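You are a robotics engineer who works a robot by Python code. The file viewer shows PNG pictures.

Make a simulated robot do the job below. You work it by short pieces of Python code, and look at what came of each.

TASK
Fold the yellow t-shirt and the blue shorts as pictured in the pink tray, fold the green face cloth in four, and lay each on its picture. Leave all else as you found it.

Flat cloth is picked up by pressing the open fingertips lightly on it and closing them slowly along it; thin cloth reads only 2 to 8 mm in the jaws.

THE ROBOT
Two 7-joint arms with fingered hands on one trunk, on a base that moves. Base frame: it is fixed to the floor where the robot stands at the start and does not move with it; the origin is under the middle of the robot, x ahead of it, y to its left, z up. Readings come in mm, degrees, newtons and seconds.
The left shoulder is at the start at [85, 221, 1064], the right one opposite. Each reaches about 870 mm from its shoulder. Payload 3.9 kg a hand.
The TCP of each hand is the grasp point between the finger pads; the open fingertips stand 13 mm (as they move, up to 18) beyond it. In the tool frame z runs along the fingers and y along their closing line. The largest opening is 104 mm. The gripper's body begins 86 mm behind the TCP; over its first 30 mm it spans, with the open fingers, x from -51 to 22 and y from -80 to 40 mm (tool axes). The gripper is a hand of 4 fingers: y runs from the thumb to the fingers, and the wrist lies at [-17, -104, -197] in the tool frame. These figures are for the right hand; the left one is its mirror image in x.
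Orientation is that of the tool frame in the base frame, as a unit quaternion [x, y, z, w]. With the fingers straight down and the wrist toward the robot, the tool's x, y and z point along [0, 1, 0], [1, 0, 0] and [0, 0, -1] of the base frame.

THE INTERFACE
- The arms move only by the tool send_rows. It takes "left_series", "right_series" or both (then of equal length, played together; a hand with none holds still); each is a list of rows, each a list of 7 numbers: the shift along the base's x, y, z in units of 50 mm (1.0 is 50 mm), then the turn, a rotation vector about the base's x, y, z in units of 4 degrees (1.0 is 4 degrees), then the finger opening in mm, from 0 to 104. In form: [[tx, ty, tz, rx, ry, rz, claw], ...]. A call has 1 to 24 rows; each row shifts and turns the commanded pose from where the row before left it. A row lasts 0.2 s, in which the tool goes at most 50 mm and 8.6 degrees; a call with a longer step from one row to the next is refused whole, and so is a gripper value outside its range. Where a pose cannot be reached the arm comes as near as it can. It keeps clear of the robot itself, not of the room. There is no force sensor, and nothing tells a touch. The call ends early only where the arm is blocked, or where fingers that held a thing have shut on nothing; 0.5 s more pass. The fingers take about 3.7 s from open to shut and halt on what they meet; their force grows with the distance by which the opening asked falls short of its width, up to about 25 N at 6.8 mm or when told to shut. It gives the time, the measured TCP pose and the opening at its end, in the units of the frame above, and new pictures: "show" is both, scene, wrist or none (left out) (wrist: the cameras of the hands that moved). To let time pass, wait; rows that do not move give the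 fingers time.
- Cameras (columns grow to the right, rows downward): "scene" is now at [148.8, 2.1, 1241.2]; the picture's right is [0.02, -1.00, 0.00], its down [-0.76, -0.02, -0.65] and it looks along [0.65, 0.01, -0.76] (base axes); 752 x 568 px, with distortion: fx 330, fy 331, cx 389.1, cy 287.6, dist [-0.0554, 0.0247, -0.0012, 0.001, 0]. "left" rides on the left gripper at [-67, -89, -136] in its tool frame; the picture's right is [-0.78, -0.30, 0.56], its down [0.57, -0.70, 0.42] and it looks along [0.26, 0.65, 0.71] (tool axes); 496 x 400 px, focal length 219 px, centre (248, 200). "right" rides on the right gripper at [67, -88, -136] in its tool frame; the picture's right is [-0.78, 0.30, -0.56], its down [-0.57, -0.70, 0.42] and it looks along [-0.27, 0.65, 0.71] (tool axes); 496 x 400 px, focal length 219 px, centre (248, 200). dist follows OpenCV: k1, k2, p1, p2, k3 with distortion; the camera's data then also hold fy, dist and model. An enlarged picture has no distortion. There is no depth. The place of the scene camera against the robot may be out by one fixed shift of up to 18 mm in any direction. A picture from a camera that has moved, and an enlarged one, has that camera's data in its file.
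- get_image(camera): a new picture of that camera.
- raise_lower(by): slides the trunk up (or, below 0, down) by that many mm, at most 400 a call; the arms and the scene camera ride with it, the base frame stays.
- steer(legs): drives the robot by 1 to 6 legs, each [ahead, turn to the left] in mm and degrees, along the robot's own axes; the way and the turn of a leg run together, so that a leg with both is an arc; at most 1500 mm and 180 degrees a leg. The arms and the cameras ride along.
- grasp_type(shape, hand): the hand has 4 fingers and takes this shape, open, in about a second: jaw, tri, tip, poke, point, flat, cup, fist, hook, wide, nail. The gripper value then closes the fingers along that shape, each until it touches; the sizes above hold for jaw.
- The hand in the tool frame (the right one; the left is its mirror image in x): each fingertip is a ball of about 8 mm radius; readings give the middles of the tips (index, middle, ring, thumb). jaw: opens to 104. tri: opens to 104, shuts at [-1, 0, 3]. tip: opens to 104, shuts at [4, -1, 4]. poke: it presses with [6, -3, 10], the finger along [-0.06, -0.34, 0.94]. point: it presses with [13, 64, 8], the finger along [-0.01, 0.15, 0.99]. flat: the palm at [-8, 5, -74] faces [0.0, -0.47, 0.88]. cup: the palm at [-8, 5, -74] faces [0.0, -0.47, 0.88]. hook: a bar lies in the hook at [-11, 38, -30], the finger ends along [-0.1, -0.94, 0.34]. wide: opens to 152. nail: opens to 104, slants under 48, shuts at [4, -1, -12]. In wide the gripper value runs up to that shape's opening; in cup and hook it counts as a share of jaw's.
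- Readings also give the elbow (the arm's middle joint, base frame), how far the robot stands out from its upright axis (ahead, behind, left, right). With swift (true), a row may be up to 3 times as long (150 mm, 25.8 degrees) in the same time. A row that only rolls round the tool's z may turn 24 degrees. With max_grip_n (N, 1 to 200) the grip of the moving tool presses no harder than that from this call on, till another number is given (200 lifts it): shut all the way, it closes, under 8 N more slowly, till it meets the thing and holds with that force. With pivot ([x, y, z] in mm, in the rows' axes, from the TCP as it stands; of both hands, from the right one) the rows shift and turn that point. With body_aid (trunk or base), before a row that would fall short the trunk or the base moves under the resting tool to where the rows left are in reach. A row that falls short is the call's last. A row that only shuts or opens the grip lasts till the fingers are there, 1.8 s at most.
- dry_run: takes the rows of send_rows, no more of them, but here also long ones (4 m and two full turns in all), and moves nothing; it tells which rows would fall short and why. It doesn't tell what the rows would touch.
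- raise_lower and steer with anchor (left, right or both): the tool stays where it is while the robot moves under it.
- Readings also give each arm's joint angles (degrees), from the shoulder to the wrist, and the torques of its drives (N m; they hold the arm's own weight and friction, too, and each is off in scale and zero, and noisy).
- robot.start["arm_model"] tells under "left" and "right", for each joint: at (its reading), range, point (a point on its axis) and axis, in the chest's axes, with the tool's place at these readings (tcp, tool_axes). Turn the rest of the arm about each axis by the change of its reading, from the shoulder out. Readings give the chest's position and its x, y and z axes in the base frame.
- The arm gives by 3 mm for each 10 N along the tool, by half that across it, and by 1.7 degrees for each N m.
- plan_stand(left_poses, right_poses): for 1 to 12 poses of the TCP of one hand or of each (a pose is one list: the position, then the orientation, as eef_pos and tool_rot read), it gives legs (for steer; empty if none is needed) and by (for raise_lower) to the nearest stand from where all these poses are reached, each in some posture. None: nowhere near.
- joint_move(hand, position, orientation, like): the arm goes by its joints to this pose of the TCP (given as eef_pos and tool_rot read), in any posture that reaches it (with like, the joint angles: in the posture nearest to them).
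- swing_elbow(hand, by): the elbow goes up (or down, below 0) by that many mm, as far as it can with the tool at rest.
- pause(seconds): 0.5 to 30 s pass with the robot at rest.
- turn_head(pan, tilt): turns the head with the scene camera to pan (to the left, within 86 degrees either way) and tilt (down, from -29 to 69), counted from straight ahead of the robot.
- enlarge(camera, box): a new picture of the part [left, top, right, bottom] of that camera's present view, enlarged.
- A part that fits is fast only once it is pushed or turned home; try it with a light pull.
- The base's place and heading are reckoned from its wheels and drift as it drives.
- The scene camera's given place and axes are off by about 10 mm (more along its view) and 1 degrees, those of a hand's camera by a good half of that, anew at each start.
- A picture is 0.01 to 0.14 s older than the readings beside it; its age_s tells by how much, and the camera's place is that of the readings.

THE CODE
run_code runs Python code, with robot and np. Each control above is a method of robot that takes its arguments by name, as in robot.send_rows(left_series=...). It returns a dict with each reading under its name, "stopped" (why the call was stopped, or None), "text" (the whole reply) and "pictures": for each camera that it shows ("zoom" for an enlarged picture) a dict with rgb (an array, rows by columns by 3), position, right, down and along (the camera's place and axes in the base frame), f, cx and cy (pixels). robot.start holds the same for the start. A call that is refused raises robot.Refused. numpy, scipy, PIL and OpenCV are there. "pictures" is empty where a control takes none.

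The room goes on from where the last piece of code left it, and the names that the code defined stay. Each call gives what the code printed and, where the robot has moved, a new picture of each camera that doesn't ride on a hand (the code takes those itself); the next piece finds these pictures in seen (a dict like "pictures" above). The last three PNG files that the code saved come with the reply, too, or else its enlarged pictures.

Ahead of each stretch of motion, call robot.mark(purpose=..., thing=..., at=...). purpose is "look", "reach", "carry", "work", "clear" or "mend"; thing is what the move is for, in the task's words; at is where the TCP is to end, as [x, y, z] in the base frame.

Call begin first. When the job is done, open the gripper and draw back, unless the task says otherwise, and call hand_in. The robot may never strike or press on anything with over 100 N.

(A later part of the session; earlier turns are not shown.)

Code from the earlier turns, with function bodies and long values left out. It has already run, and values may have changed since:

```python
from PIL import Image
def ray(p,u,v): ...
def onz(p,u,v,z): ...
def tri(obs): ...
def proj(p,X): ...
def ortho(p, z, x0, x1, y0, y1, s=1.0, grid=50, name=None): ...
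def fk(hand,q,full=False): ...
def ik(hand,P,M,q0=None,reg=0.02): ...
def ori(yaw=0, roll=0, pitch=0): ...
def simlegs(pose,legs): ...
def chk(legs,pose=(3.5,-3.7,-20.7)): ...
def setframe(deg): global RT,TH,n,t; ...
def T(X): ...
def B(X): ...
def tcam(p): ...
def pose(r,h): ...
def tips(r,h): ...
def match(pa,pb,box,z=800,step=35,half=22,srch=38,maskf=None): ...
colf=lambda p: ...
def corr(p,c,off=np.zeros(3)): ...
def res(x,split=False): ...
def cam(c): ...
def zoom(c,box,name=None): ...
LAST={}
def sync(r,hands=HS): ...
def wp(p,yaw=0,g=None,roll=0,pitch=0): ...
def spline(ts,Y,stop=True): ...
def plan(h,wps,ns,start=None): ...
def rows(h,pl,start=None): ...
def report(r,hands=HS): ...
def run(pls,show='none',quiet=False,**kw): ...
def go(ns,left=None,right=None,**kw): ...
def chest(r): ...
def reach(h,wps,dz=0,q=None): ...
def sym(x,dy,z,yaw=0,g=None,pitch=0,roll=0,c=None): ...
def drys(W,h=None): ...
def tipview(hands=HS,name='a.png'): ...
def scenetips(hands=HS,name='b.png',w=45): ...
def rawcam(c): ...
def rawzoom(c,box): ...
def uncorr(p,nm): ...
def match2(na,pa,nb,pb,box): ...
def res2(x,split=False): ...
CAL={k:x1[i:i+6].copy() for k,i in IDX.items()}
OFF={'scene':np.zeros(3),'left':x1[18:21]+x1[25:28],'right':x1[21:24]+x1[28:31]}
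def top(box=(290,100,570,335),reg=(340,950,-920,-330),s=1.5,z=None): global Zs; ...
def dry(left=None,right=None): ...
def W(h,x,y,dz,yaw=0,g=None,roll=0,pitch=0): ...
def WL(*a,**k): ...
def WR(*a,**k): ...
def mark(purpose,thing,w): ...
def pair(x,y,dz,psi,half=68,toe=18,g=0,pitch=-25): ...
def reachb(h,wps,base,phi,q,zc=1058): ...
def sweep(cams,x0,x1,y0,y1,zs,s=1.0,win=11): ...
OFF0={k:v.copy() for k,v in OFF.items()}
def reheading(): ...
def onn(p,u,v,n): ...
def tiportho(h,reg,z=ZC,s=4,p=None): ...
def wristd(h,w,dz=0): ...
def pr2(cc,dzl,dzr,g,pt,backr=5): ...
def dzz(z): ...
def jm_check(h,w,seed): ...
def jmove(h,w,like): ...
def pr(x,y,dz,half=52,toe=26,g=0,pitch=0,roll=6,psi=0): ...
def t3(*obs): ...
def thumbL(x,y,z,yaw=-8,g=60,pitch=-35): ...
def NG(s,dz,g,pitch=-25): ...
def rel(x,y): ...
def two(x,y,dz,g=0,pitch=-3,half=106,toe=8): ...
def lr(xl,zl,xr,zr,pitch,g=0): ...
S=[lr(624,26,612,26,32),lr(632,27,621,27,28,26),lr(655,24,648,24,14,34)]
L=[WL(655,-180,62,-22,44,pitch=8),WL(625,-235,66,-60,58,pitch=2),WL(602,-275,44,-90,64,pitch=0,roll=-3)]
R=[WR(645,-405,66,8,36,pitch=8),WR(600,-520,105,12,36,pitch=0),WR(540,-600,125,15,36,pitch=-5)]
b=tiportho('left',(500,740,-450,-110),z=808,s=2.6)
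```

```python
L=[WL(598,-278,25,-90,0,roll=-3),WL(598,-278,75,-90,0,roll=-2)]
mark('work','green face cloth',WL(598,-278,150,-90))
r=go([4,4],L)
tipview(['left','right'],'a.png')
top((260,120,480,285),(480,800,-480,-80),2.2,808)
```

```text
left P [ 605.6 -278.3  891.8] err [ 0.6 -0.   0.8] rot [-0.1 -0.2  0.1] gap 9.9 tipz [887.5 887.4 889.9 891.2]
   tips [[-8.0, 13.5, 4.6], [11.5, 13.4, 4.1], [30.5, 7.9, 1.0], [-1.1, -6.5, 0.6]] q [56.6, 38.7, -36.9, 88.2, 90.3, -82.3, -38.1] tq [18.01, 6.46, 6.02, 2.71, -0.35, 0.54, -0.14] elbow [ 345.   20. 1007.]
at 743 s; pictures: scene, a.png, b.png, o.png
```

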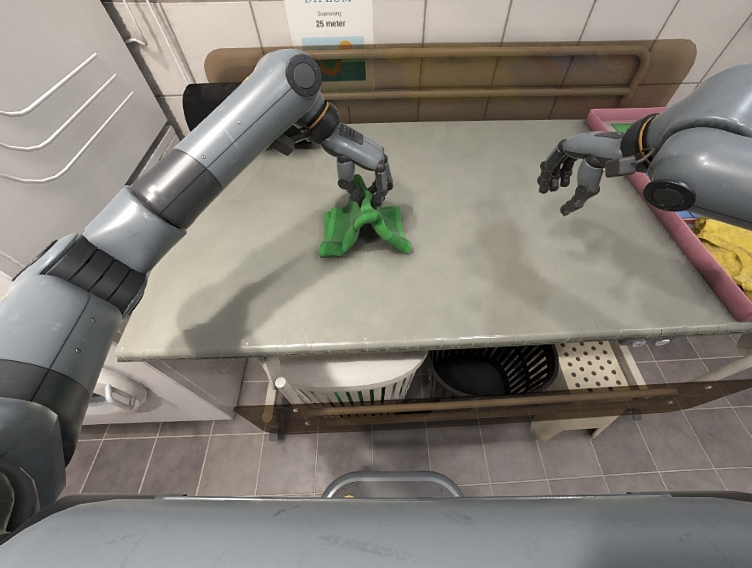

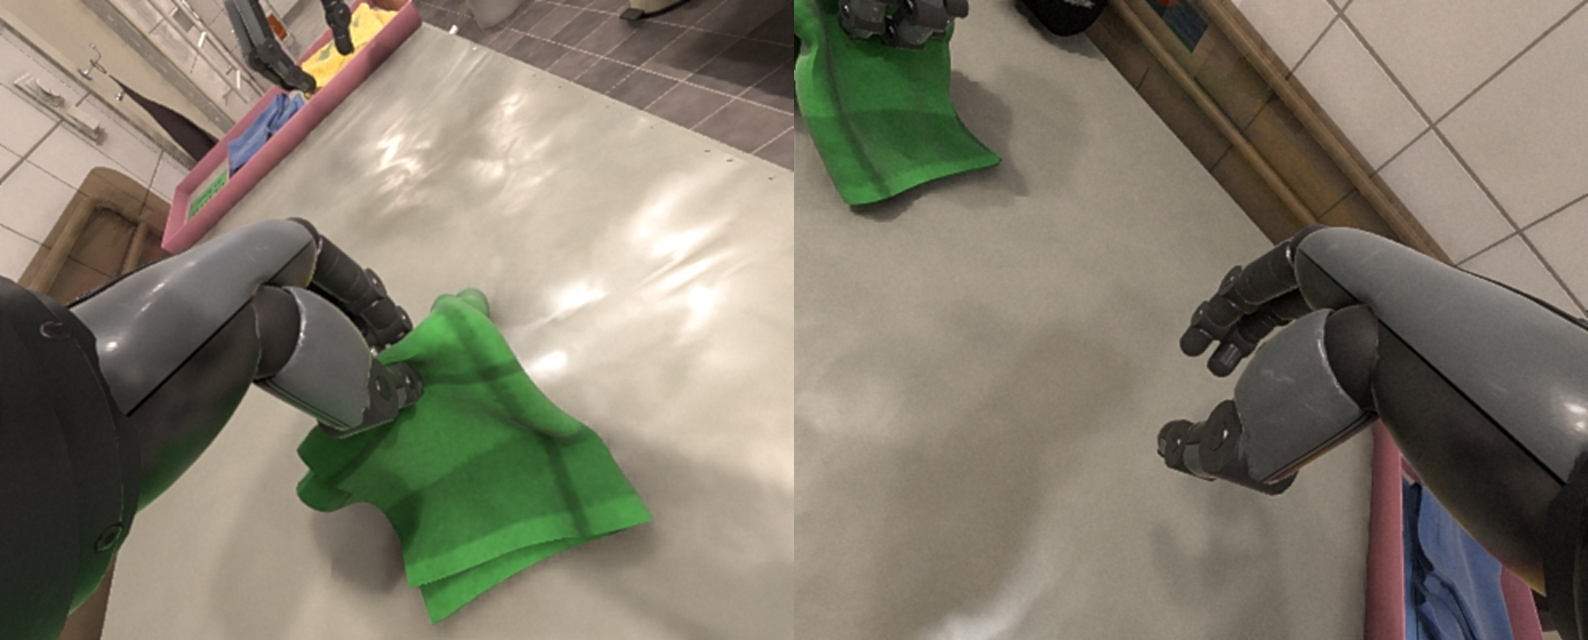

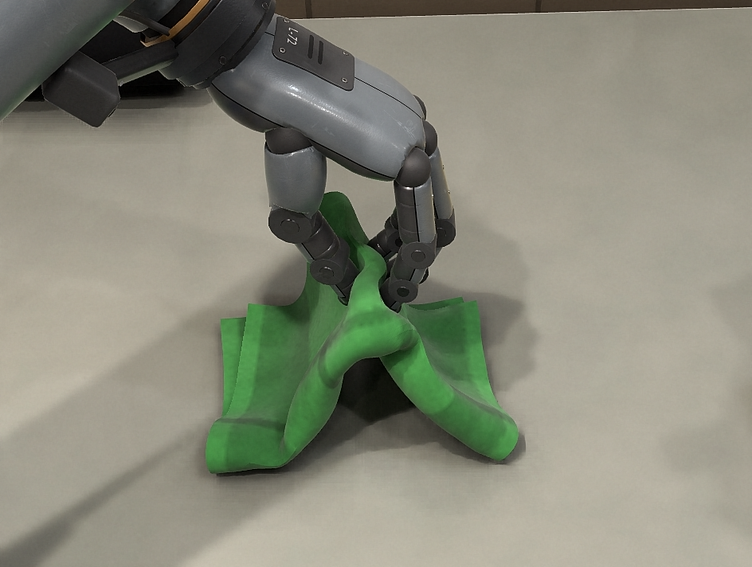

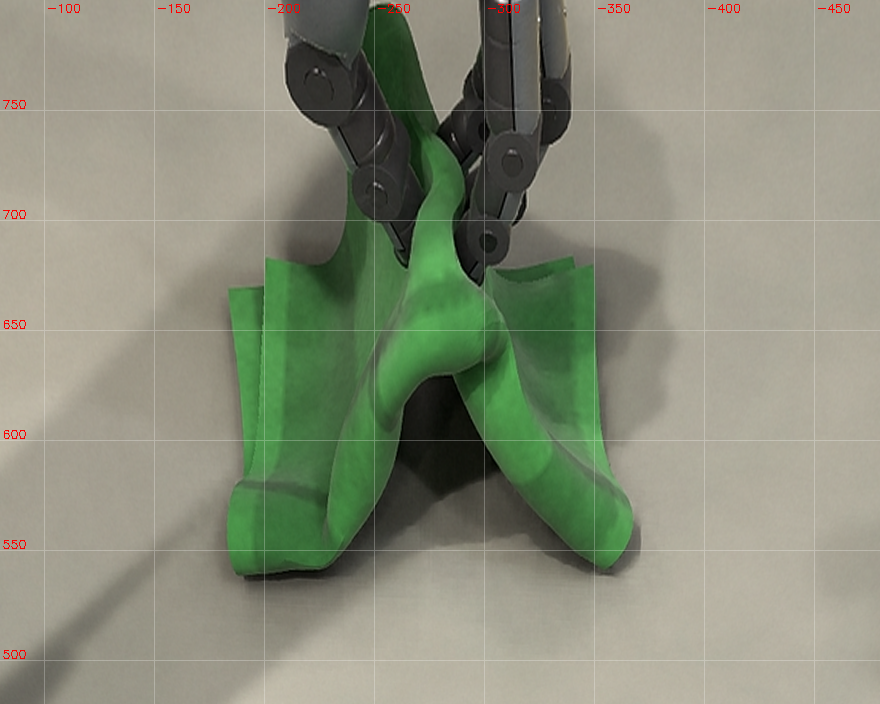

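```python
L=[WL(598,-278,165,-90,0,roll=-2)]
r=go([6],L)
tipview(['left','right'],'a.png')
Zs=zoom('scene',(280,90,460,270),'b.png')
```

```text
left P [ 605.3 -278.5  981.5] err [ 0.3 -0.2  0.5] rot [-0.2 -0.2  0.1] gap 9.9 tipz [977.2 977.1 979.6 980.9]
   tips [[-8.0, 13.5, 4.6], [11.5, 13.4, 4.1], [30.5, 7.9, 1.0], [-1.1, -6.5, 0.6]] q [64.2, 39.6, -32.6, 87.4, 94.6, -89.4, -33.3] tq [19.91, 6.35, 6.49, 1.91, -0.23, 0.42, -0.19] elbow [ 361.   14. 1045.]
at 746 s; pictures: scene, a.png, b.png
```

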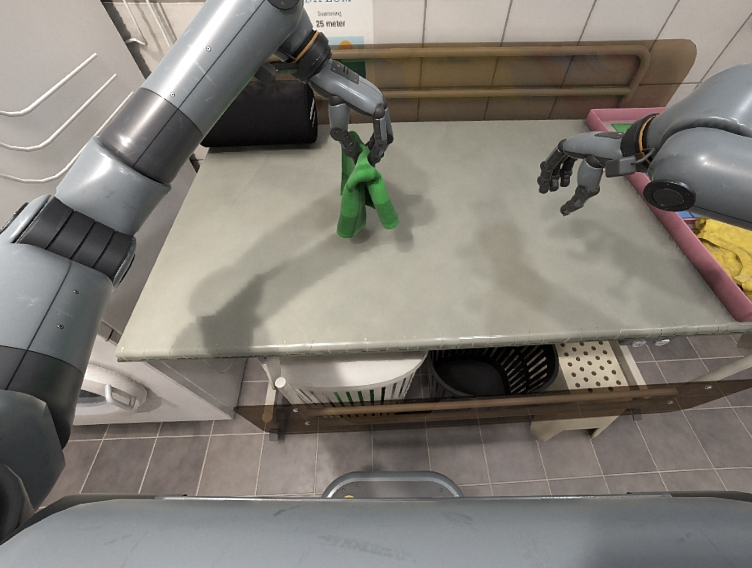

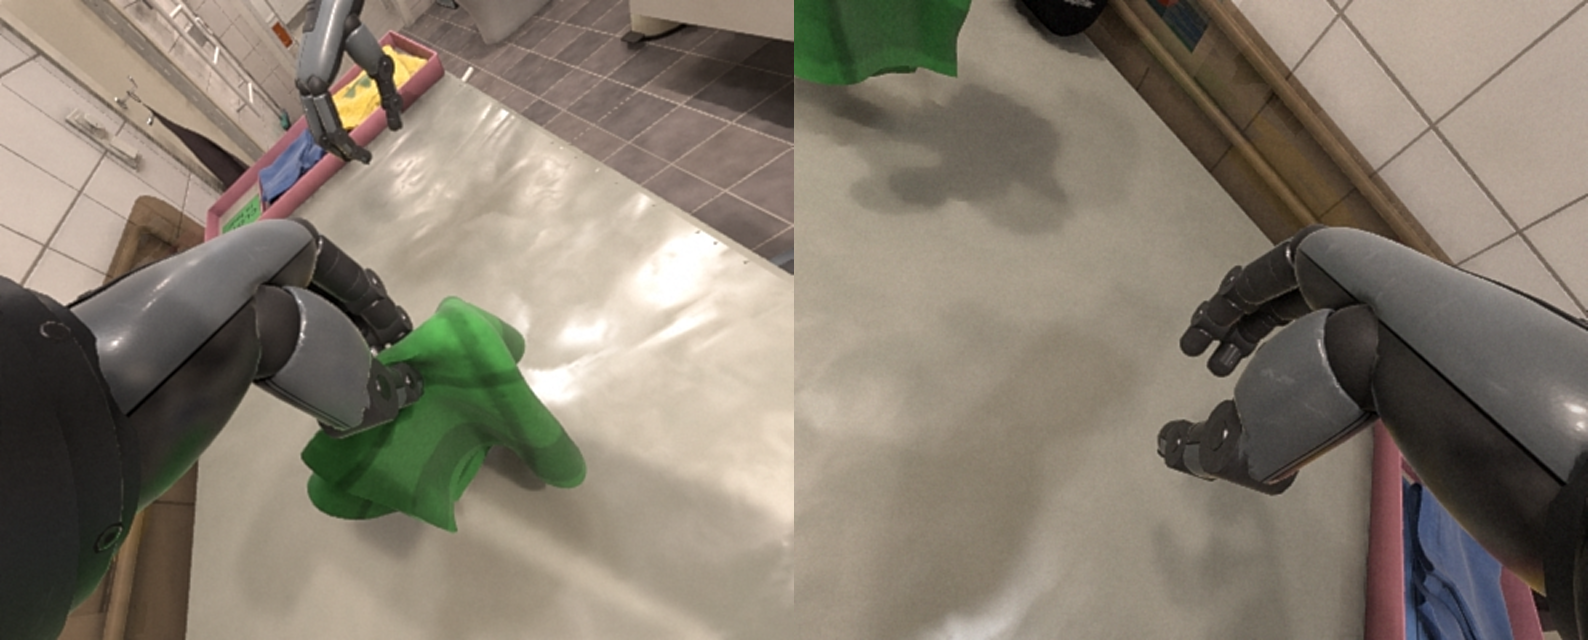

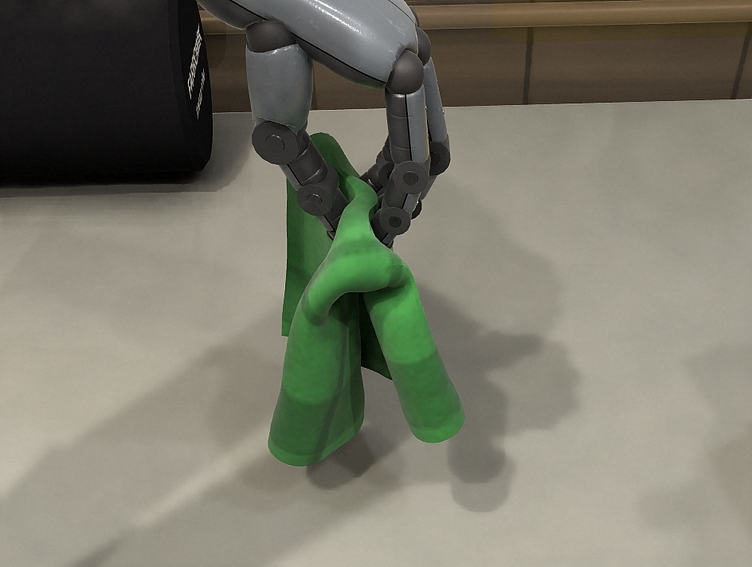

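```python
S_=cam('scene')
for uv in [(130,358),(250,355),(400,351),(550,345),(700,334)]: print('edge',onz(S_,*uv,785).round())
for uv in [(330,122),(450,122),(580,120)]: print('back',onz(S_,*uv,799).round())
Z2=zoom('scene',(560,90,752,235),'b.png')
ortho(Z2,803,700,1120,-1260,-860,s=1.8,grid=50,name='o.png')
q0=LAST['r']['left_joint angles']
P=[WL(700,-1200,215,-45,0,pitch=-5),WL(900,-1070,190,-5,0,pitch=-20),WL(1020,-1055,140,0,0,pitch=-30),WL(970,-1055,80,0,0,pitch=-30),WL(905,-1055,20,0,0,pitch=-25)]
for bt in (-800,-900,-1000):
    print(bt);reachb('left',P,(25,bt),-88,[20,70,-20,100,60,-60,20],zc=1096)
```

```text
edge [351. 127. 785.]
edge [350. -79. 785.]
edge [ 348. -332.  785.]
edge [ 347. -590.  785.]
edge [ 355. -867.  785.]
back [1061. -171.  799.]
back [1046. -519.  799.]
back [1050. -910.  799.]
-800
l phi-88 P[  707. -1200.  1031.] q[ -4.  65.  41. 105.  45. -94.  29.] err 0/0 elbow [ 521. -861.  989.]
l phi-88 P[  907. -1070.  1006.] q[-12.  64.  45.  82.  15. -76.  47.] err 0/0 elbow [ 519. -830.  989.]
l phi-88 P[ 1027. -1055.   956.] q[  4.  71.  27.  43.   5. -45.  56.] err 0/0 elbow [ 528. -891. 1016.]
l phi-88 P[  977. -1055.   896.] q[ -9.  59.  33.  62.  -4. -51.  64.] err 0/0 elbow [ 506. -844.  960.]
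l phi-88 P[  912. -1055.   836.] q[-15.  49.  34.  77.  -5. -58.  66.] err 0/0 elbow [ 477. -811.  921.]
-900
l phi-88 P[  707. -1200.  1031.] q[ -11.   54.   59.  115.   45. -102.   19.] err 0/0 elbow [ 498. -924.  948.]
l phi-88 P[  907. -1070.  1006.] q[-17.  54.  62.  90.  15. -76.  33.] err 0/0 elbow [ 496. -897.  954.]
l phi-88 P[ 1027. -1055.   956.] q[ -9.  63.  52.  54.   4. -46.  42.] err 0/0 elbow [ 517. -938.  984.]
l phi-88 P[  977. -1055.   896.] q[-14.  48.  53.  71.  -4. -48.  47.] err 0/0 elbow [ 479. -909.  924.]
l phi-88 P[  912. -1055.   836.] q[-18.  36.  52.  84.  -6. -54.  48.] err 0/0 elbow [ 435. -884.  885.]
-1000
l phi-88 P[  707. -1200.  1031.] q[ -16.   46.   75.  121.   49. -108.    9.] err 0/0 elbow [ 475. -989.  925.]
l phi-88 P[  907. -1070.  1006.] q[-21.  48.  76.  92.  19. -76.  20.] err 0/0 elbow [ 478. -969.  939.]
l phi-88 P[ 1027. -1055.   956.] q[-15.  58.  68.  58.  10. -44.  25.] err 0/0 elbow [  507. -1006.   971.]
l phi-88 P[  977. -1055.   896.] q[-16.  42.  69.  74.   3. -45.  28.] err 0/0 elbow [ 461. -989.  908.]
l phi-88 P[  912. -1055.   836.] q[-18.  29.  68.  88.   2. -51.  29.] err 0/0 elbow [ 408. -974.  867.]
at 747 s; pictures: b.png, o.png
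```

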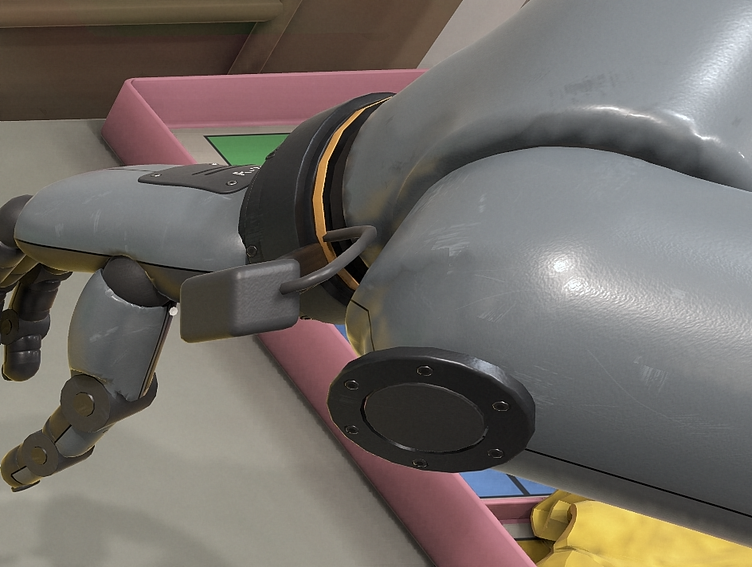

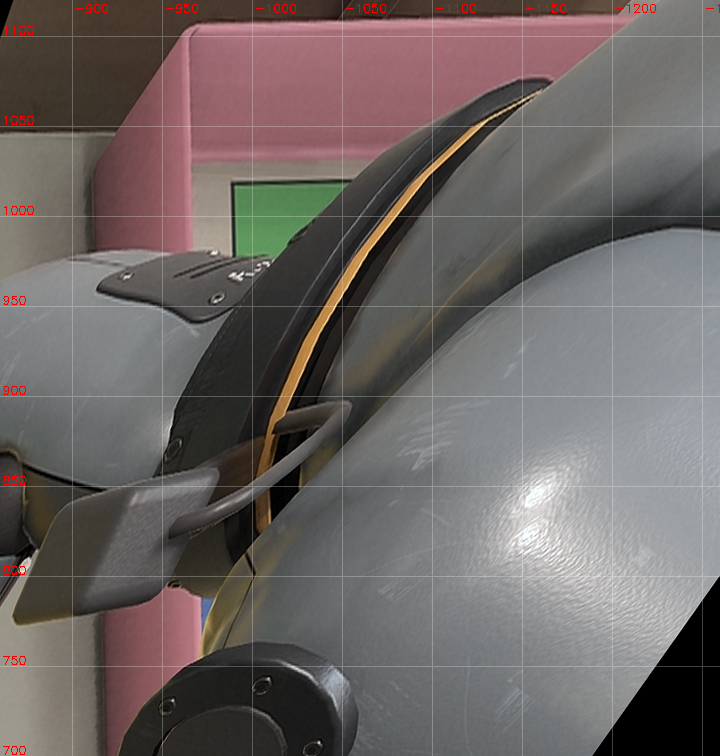

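```python
mark('carry','green face cloth',WL(905,-1055,20,0))
r=robot.steer(legs=[[0,-86],[490,0]]);LAST['r']=r;sync(r);reheading()
print(r['stopped'],r['text'][-100:]);report(r)
c,A=chest(r);print(c,np.degrees(np.arctan2(A[1,0],A[0,0])))
r=robot.turn_head(pan=62,tilt=40);LAST['r']=r
S_=cam('scene');print(S_['position'],S_['along'])
print(OFF,OFF0,CAL)
Image.fromarray(ortho(S_,803,560,1120,-1300,-800,s=1.6,grid=50)).save('o.png')
tipview(['left'],'a.png')
```

```text
None 98, -0.9291, -0.0008], [0.9291, 0.3698, 0.0001], [0.0002, -0.0007, 1.0]]
head pan, tilt: [0.0, 55.1]
left P [  140.8 -1410.9   980.9] err [0. 0. 0.] rot [0. 0. 0.] gap 5.7 tipz [977.4 975.9 979.7 980.8]
   tips [[-8.6, 13.1, 3.8], [11.1, 10.6, 4.7], [30.1, 6.0, 0.2], [-2.7, -4.2, 0.2]] q [64.2, 39.5, -32.6, 87.2, 94.7, -89.5, -33.7] tq [18.64, 6.22, 5.81, 2.42, -0.25, 0.48, -0.14] elbow [  404. -1134.  1045.]
right P [ -188.8 -1384.6   936.1] err [0. 0. 0.] rot [0. 0. 0.] gap 34.9 tipz [934.3 933.5 938.  930.5]
   tips [[8.9, 25.3, 3.9], [-10.8, 24.8, 4.7], [-31.7, 25.9, 0.3], [-0.8, -25.8, 3.4]] q [30.2, 96.0, -31.7, 130.1, 68.7, -47.7, 39.4] tq [9.35, 11.84, 8.69, -1.28, -1.16, 0.44, 0.14] elbow [-454. -992. 1137.]
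[  39.19 -816.07 1097.2 ] -85.596475540609
[ 119.73 -885.47 1318.36] [ 0.7  -0.31 -0.64]
{'scene': array([0., 0., 0.]), 'left': array([-1.23,  8.71,  1.18]), 'right': array([3.59, 3.1 , 4.13])} {'scene': array([0., 0., 0.]), 'left': array([-8.78, -0.56,  1.18]), 'right': array([-2.82,  3.82,  4.13])} {'scene': array([-12.37,   5.43, -37.15,   0.09,   0.19,   0.23]), 'left': array([-6.69,  5.48, -6.82, -0.36,  0.04,  0.23]), 'right': array([ 2.35, -0.05, -1.35, -0.02, -0.44, -0.41])}
at 756 s; pictures: scene, o.png, a.png
```

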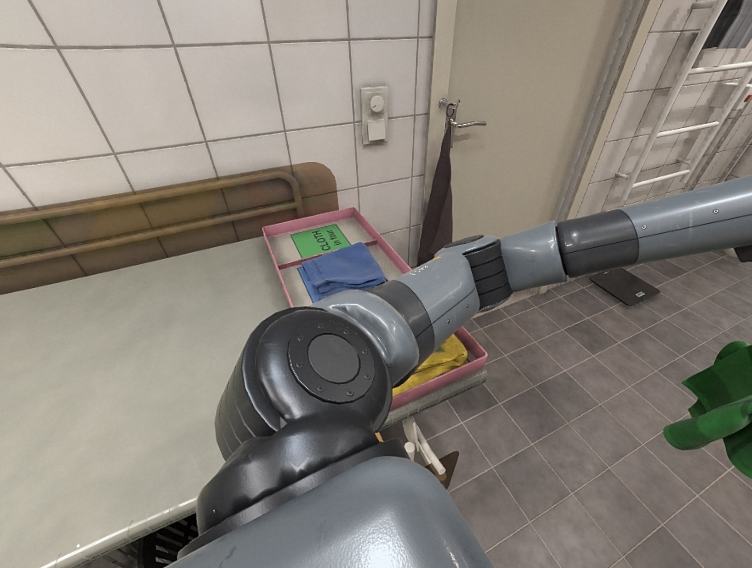

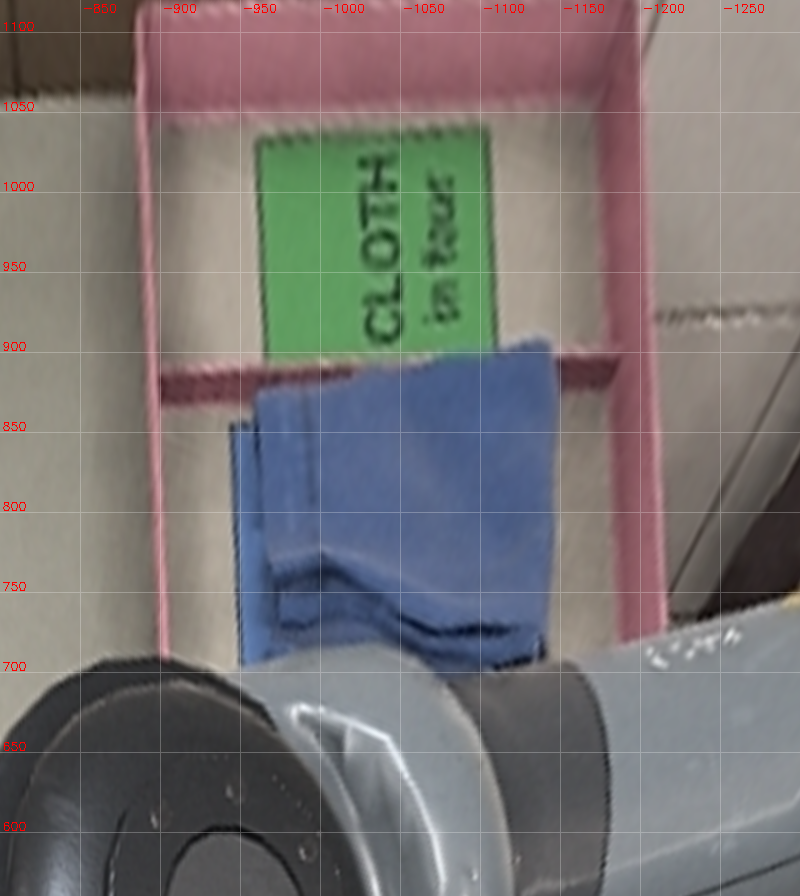

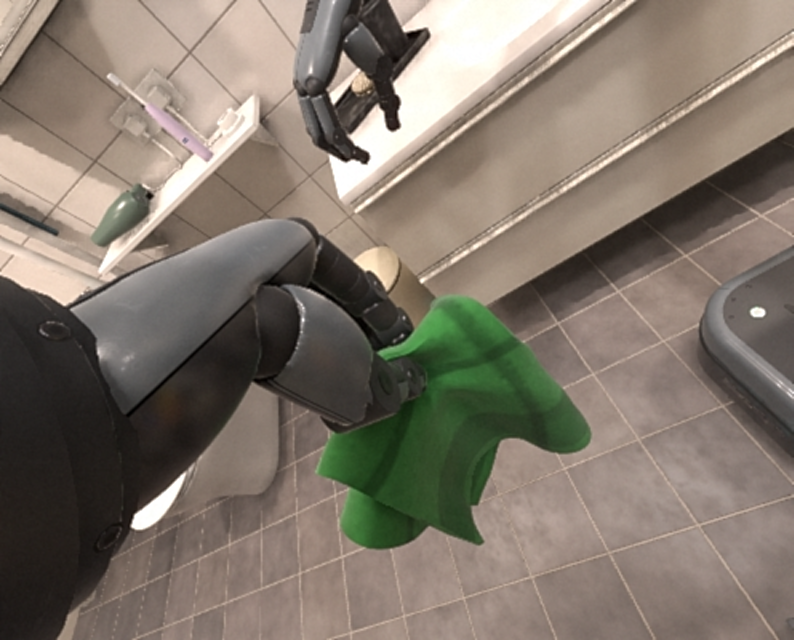

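```python
tipview(['left','right'],'a.png')
z1=zoom('left',(170,160,400,360),'b.png')
z2=zoom('scene',(600,310,752,500),'o.png')
print(robot.start['arm_model'].keys() if hasattr(robot.start['arm_model'],'keys') else '')
```

```text
dict_keys(['left', 'right'])
at 758 s; pictures: a.png, b.png, o.png
```

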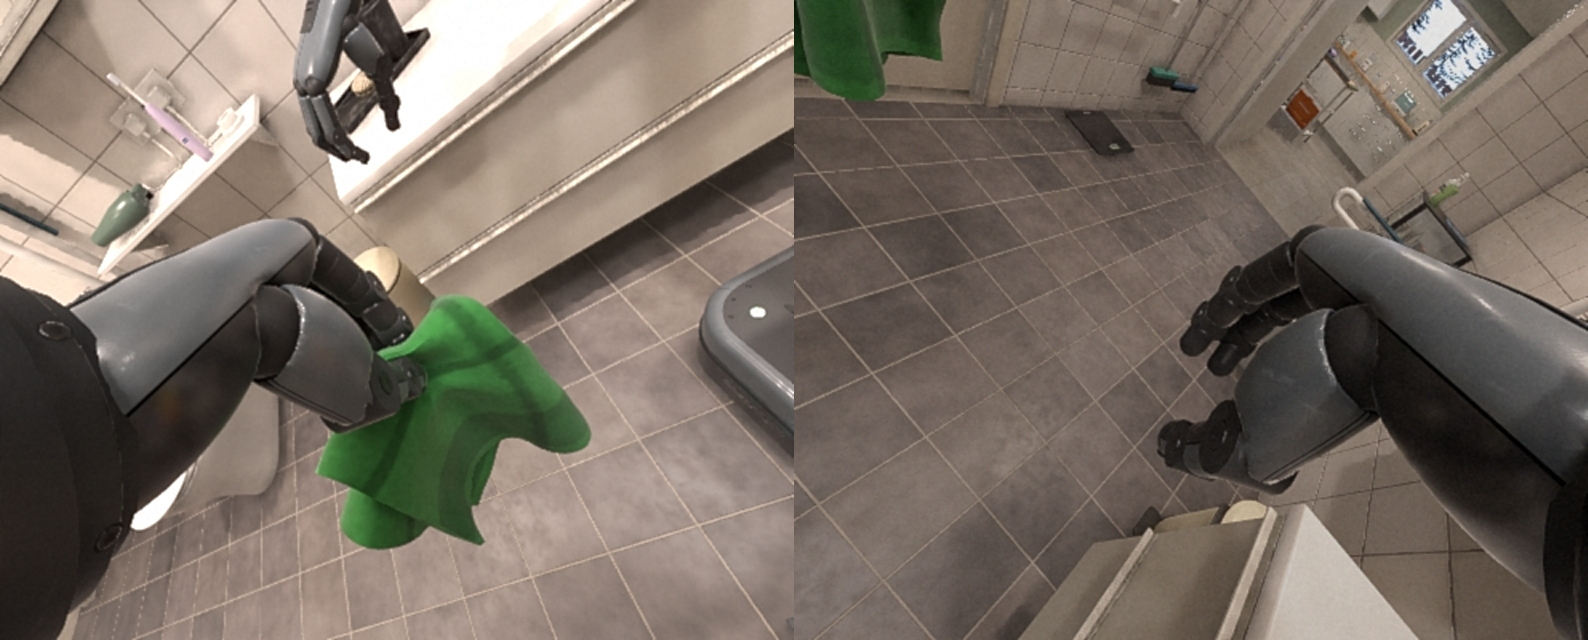

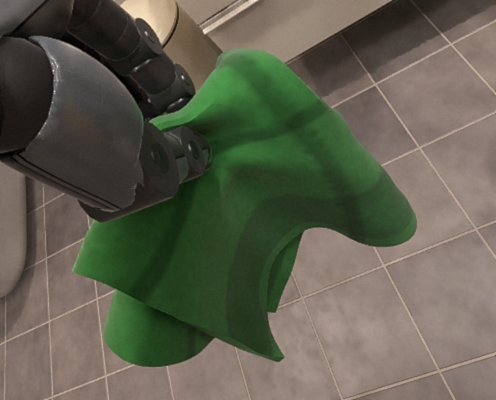

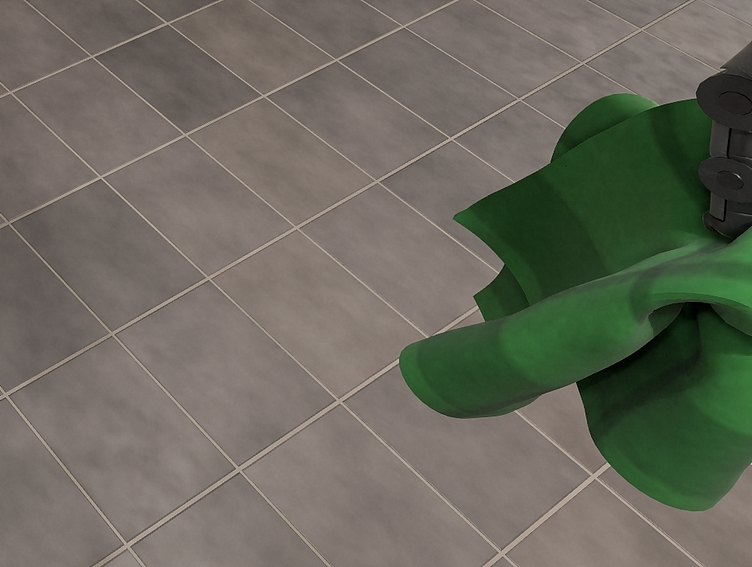

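```python
Pa=[WL(290,-1350,205,-160,0),WL(480,-1200,245,-135,0),WL(660,-960,245,-108,0),WL(755,-760,205,-92,0),WL(760,-700,172,-90,0)]
Pb=[WL(700,-700,130,-90,0),WL(640,-700,75,-90,0),WL(590,-700,12,-90,0)]
dry(Pa+Pb);reach('left',Pa+Pb)
print(robot.start['arm_model']['left'])
```

```text
every row is in reach
left [  291. -1357.  1021.] q [ 49.  60. -15. 103. 101. -92. -27.] err 0 0.0 elbow [  499. -1048.  1045.]
left [  481. -1207.  1061.] q [  14.   61.   38.  116.   99. -113.  -18.] err 0 0.0 elbow [ 531. -923.  986.]
left [ 661. -967. 1061.] q [ -38.   59.   88.  107.  107. -113.  -32.] err 0 0.0 elbow [ 505. -716. 1016.]
left [ 756. -767. 1021.] q [ -55.   53.   99.   81.  100. -113.  -55.] err 0 0.0 elbow [ 468. -654. 1046.]
left [ 761. -707.  988.] q [ -57.   50.   99.   74.   98. -113.  -65.] err 0 0.0 elbow [ 456. -643. 1044.]
left [ 701. -707.  946.] q [ -53.   34.   98.   94.   99. -112.  -60.] err 0 0.0 elbow [ 400. -623.  990.]
left [ 641. -707.  891.] q [ -51.   19.   96.  108.   97. -111.  -61.] err 0 0.0 elbow [ 336. -621.  944.]
left [ 591. -707.  828.] q [ -48.    5.   92.  117.   92. -109.  -67.] err 0 0.0 elbow [ 275. -635.  912.]
{'at': [45.6, 53.32, -23.62, 125.5, 49.26, -102.73, 54.39], 'range': [[-66.0, 170.0], [-23.0, 147.0], [-147.0, 147.0], [2.0, 144.0], [-164.0, 164.0], [-115.0, 115.0], [-172.0, 172.0]], 'point': [[69.8, 153.6, 0.1], [84.5, 221.3, 6.0], [134.6, 284.6, -25.7], [275.5, 418.9, -88.6], [338.9, 342.3, -34.9], [453.6, 194.4, 115.0], [486.9, 194.8, 71.2]], 'axis': [[0.0, -0.9554, -0.2955], [0.6996, -0.2111, 0.6827], [-0.5771, -0.7303, 0.3655], [0.1059, -0.5107, -0.8532], [-0.3243, 0.7934, -0.5151], [-0.6431, -0.5842, -0.495], [-0.6052, -0.0083, 0.796]], 'slides': [False, False, False, False, False, False, False], 'tcp': [559.0, 179.3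, -81.2], 'tool_axes': [[-0.0069, 1.0, 0.0051], [1.0, 0.0069, 0.0043], [0.0043, 0.0051, -1.0]]}
at 758 s; pictures: scene
```

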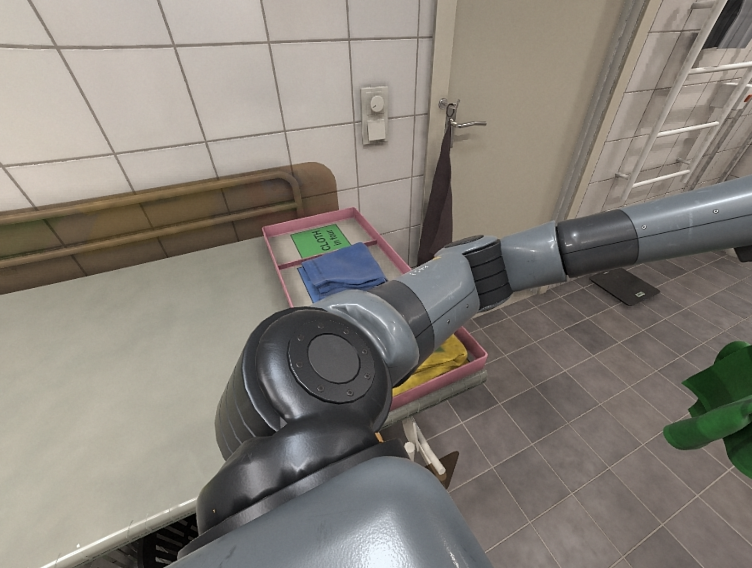

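```python
mark('mend','green face cloth',Pa[-1])
r=go([8,7,9],[Pa[0],Pa[1],WL(640,-990,245,-111,0)])
if not r['stopped']:
    r=go([10,6],[WL(750,-770,215,-93,0),WL(760,-700,190,-90,0)])
tipview(['left'],'a.png')
```

```text
left P [ 640.8 -995.8 1060.9] err [ 0.2  1.2 -0.1] rot [-0.1 -0.2  0. ] gap 5.5 tipz [1056.9 1056.2 1060.9 1061.3]
   tips [[-8.4, 12.8, 4.0], [10.9, 12.7, 4.7], [30.0, 6.1, 0.1], [1.5, -4.0, -0.4]] q [-43.3, 60.4, 86.6, 109.9, 111.5, -106.3, -32.0] tq [-2.0, 14.25, 5.12, 0.91, -0.29, 0.54, -0.07] elbow [ 505. -706. 1035.]
left P [ 760.5 -706.3 1006.5] err [-0.1  0.7  0.5] rot [ 0.2 -0.3 -0.1] gap 5.3 tipz [1002.7 1001.8 1006.5 1006.3]
   tips [[-7.8, 11.1, 3.7], [10.9, 12.7, 4.7], [30.0, 6.1, 0.1], [2.0, -4.2, 0.2]] q [-57.7, 51.5, 101.4, 72.9, 98.0, -114.3, -63.6] tq [-9.65, 13.24, 4.89, 3.45, 0.0, 0.19, -0.08] elbow [ 460. -644. 1053.]
at 767 s; pictures: scene, a.png
```

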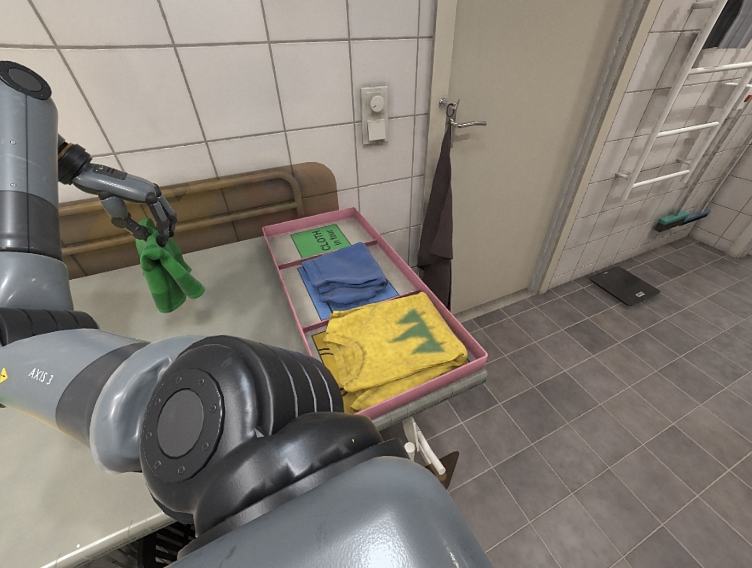

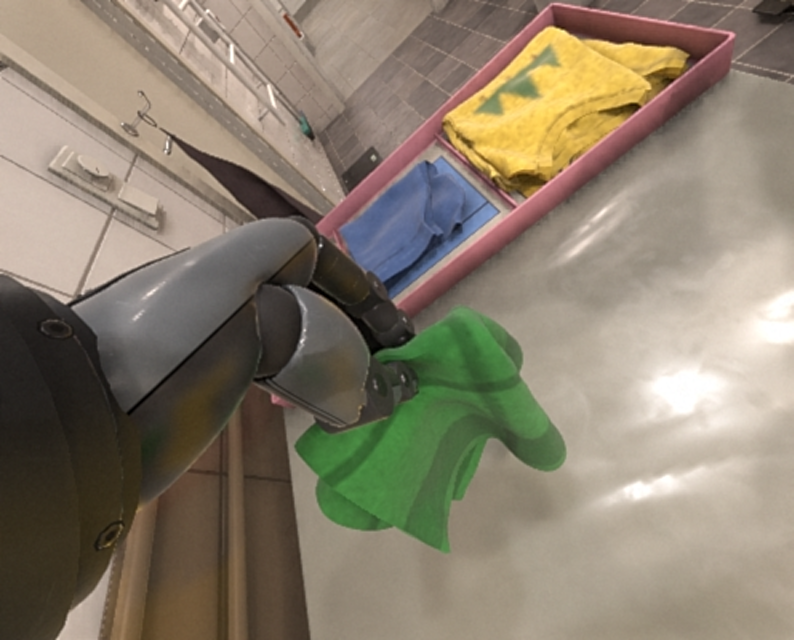

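```python
Zs=zoom('scene',(90,190,250,330),'b.png')
z1=zoom('left',(170,160,400,360),'o.png')
print(Zs['rgb'].shape)
```

```text
(567, 752, 3)
at 767 s; pictures: b.png, o.png
```

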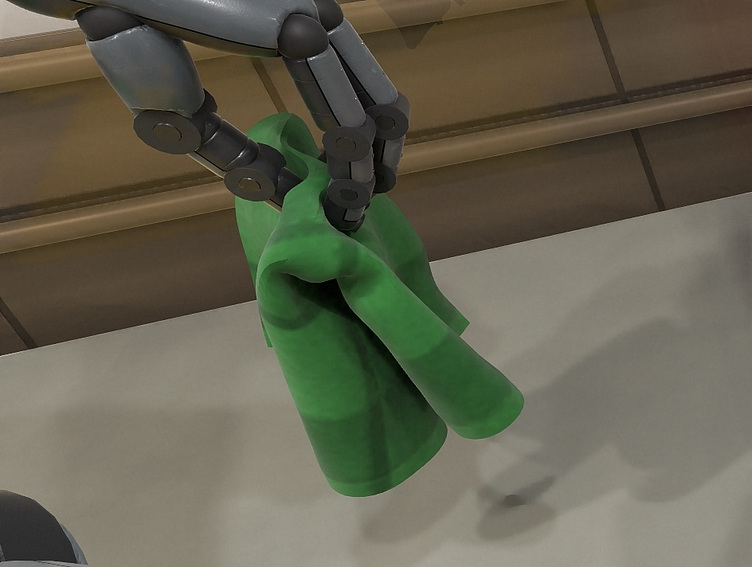

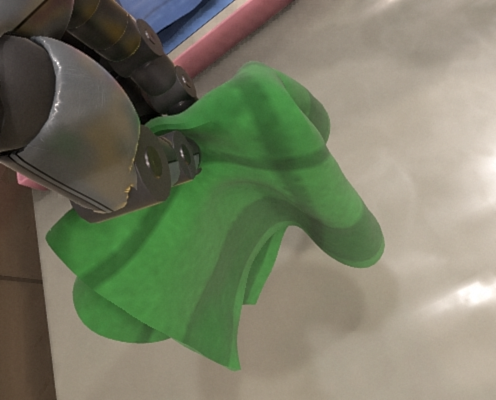

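```python
Pb=[WL(752,-700,140,-90,0),WL(715,-700,118,-90,0),WL(670,-700,95,-90,0)]
if dry(Pb+[WL(590,-700,10,-90,0)]):
    r=go([3,3,3],Pb)
tipview(['left'],'a.png')
Zs=zoom('scene',(60,220,300,400),'b.png')
```

```text
every row is in reach
left P [ 671.2 -707.   911.8] err [ 0.7 -0.   0.8] rot [-0.2 -0.1 -0.1] gap 5.3 tipz [908.1 907.2 911.8 911.6]
   tips [[-7.8, 11.1, 3.7], [10.9, 12.7, 4.7], [30.0, 6.1, 0.1], [2.0, -4.2, 0.2]] q [-52.3, 25.8, 95.9, 101.4, 98.2, -110.5, -61.4] tq [-9.98, 11.4, 5.12, 3.06, 0.18, 0.12, -0.02] elbow [ 365. -619.  965.]
at 770 s; pictures: scene, a.png, b.png
```

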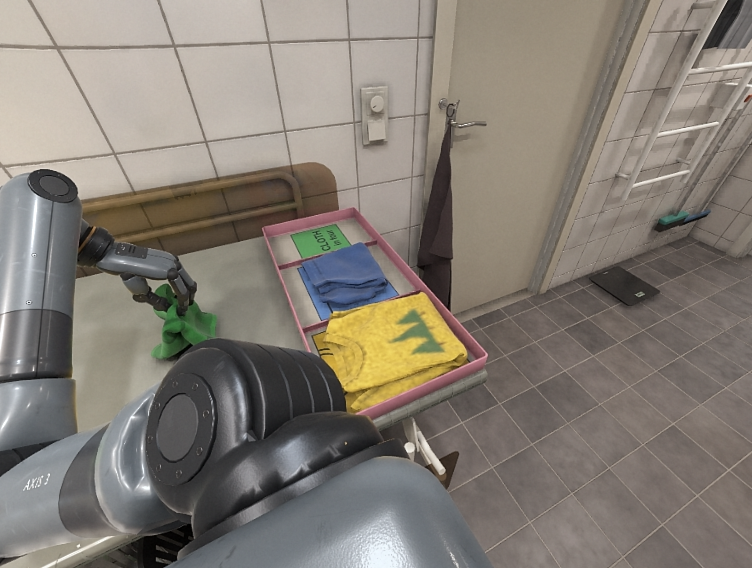

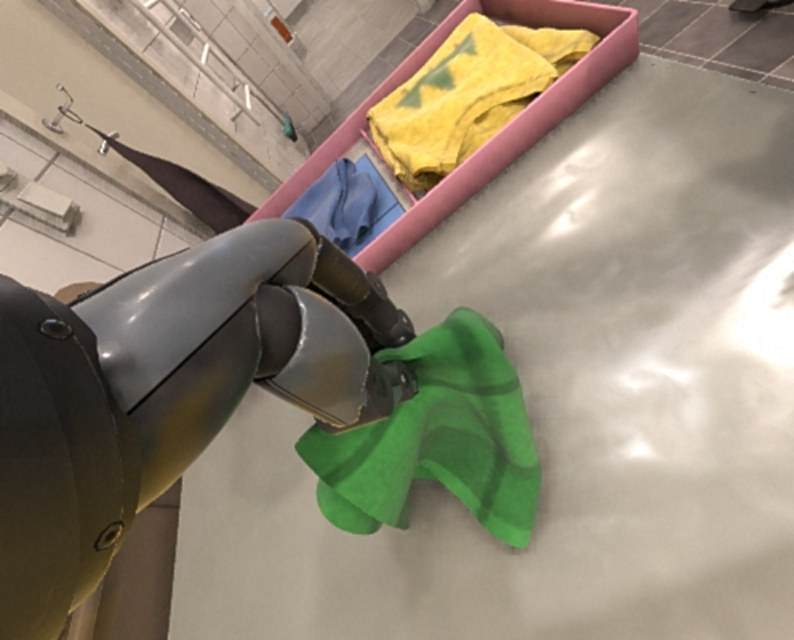

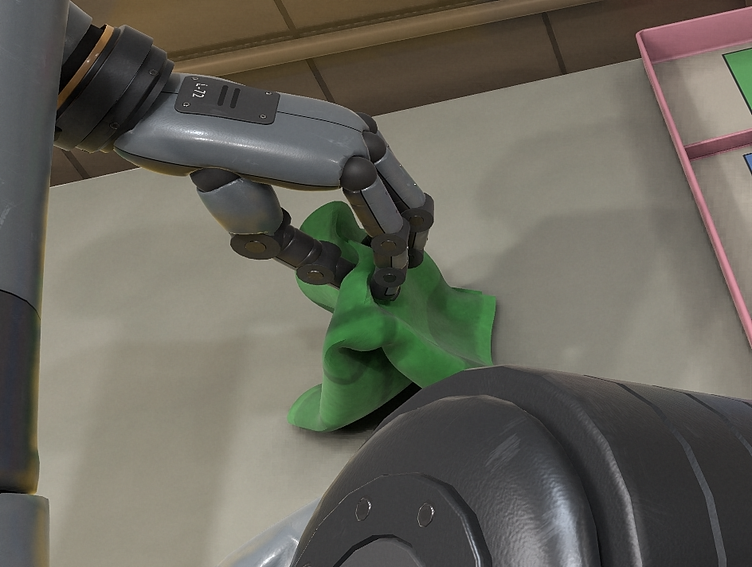

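```python
Pb=[WL(632,-716,72,-90,0),WL(598,-724,42,-90,0)]
if dry(Pb):
    r=go([3,3],Pb)
tipview(['left'],'a.png')
Zs=zoom('scene',(60,220,300,400),'b.png')
```

```text
every row is in reach
left P [ 598.6 -730.9  858.6] err [0.1 0.1 0.6] rot [-0.1 -0.1 -0.1] gap 5.3 tipz [854.9 853.9 858.6 858.4]
   tips [[-7.8, 11.1, 3.7], [10.9, 12.7, 4.7], [30.0, 6.1, 0.1], [2.0, -4.2, 0.2]] q [-49.4, 8.5, 92.6, 119.8, 95.6, -107.9, -60.8] tq [-9.97, 8.95, 4.39, 2.95, 0.12, 0.14, -0.17] elbow [ 288. -628.  921.]
at 771 s; pictures: scene, a.png, b.png
```

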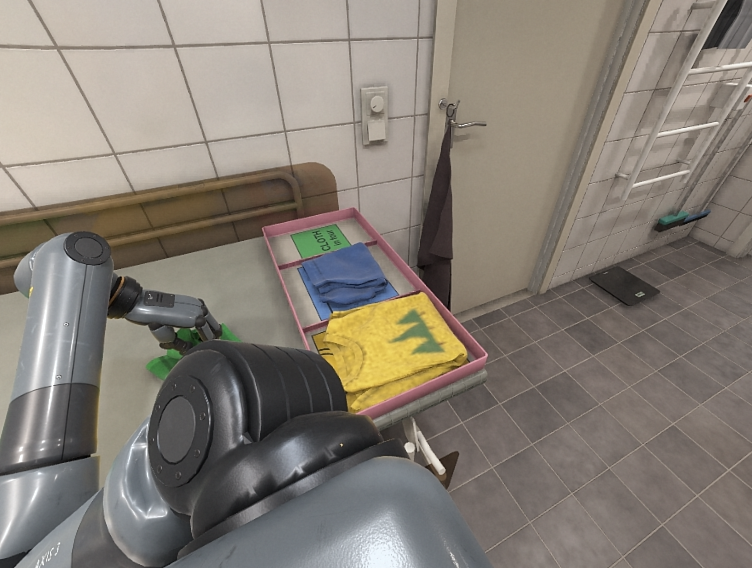

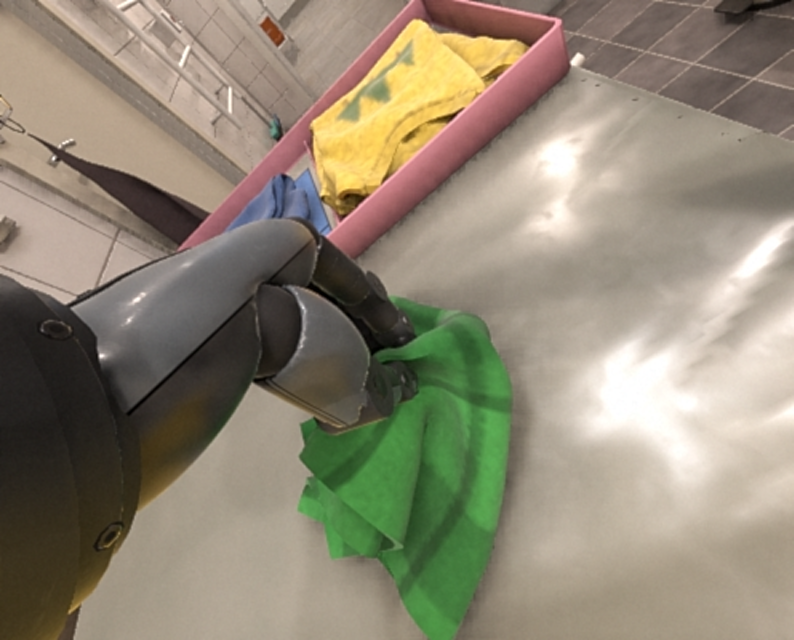

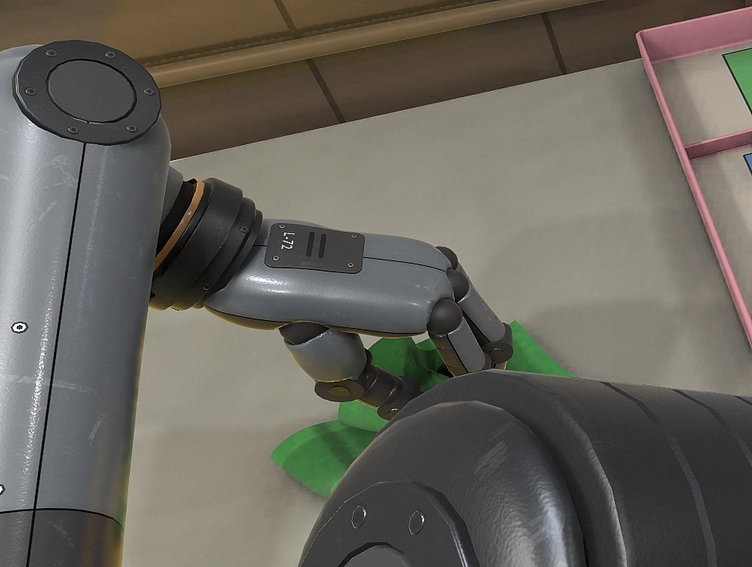

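```python
Pb=[WL(618,-728,30,-90,0),WL(640,-730,14,-90,0)]
Pc=[WL(640,-730,16,-90,44),WL(640,-730,60,-90,56),WL(625,-800,135,-100,56)]
if dry(Pb+Pc):
    r=go([2,3],Pb)
    r=go([6,3,5],Pc)
tipview(['left'],'a.png')
Zs=zoom('scene',(60,220,300,400),'b.png')
```

```text
every row is in reach
left P [ 640.1 -736.4  831.6] err [-0.5  0.6  1.6] rot [-0.1 -0.1 -0.1] gap 5.3 tipz [827.9 826.9 831.4 831.4]
   tips [[-7.8, 11.1, 3.7], [10.9, 12.7, 4.7], [31.0, 4.8, 0.3], [2.0, -4.2, 0.2]] q [-47.2, 14.4, 88.2, 110.7, 90.7, -104.9, -64.1] tq [-7.78, 11.76, 4.48, 3.1, -0.25, 0.41, -0.25] elbow [ 321. -635.  920.]
left P [ 625.8 -806.6  951.4] err [0.3 0.4 0.4] rot [ 0.1 -0.1  0. ] gap 55.2 tipz [947.1 947.4 951.7 948.1]
   tips [[-8.7, 36.1, 4.2], [10.0, 35.5, 4.0], [33.1, 36.7, -0.3], [0.4, -37.3, 3.4]] q [-53.6, 26.9, 93.5, 118.5, 108.0, -108.6, -49.9] tq [-8.1, 10.07, 5.39, 2.55, 0.12, 0.29, -0.09] elbow [ 368. -617.  971.]
at 777 s; pictures: scene, a.png, b.png
```

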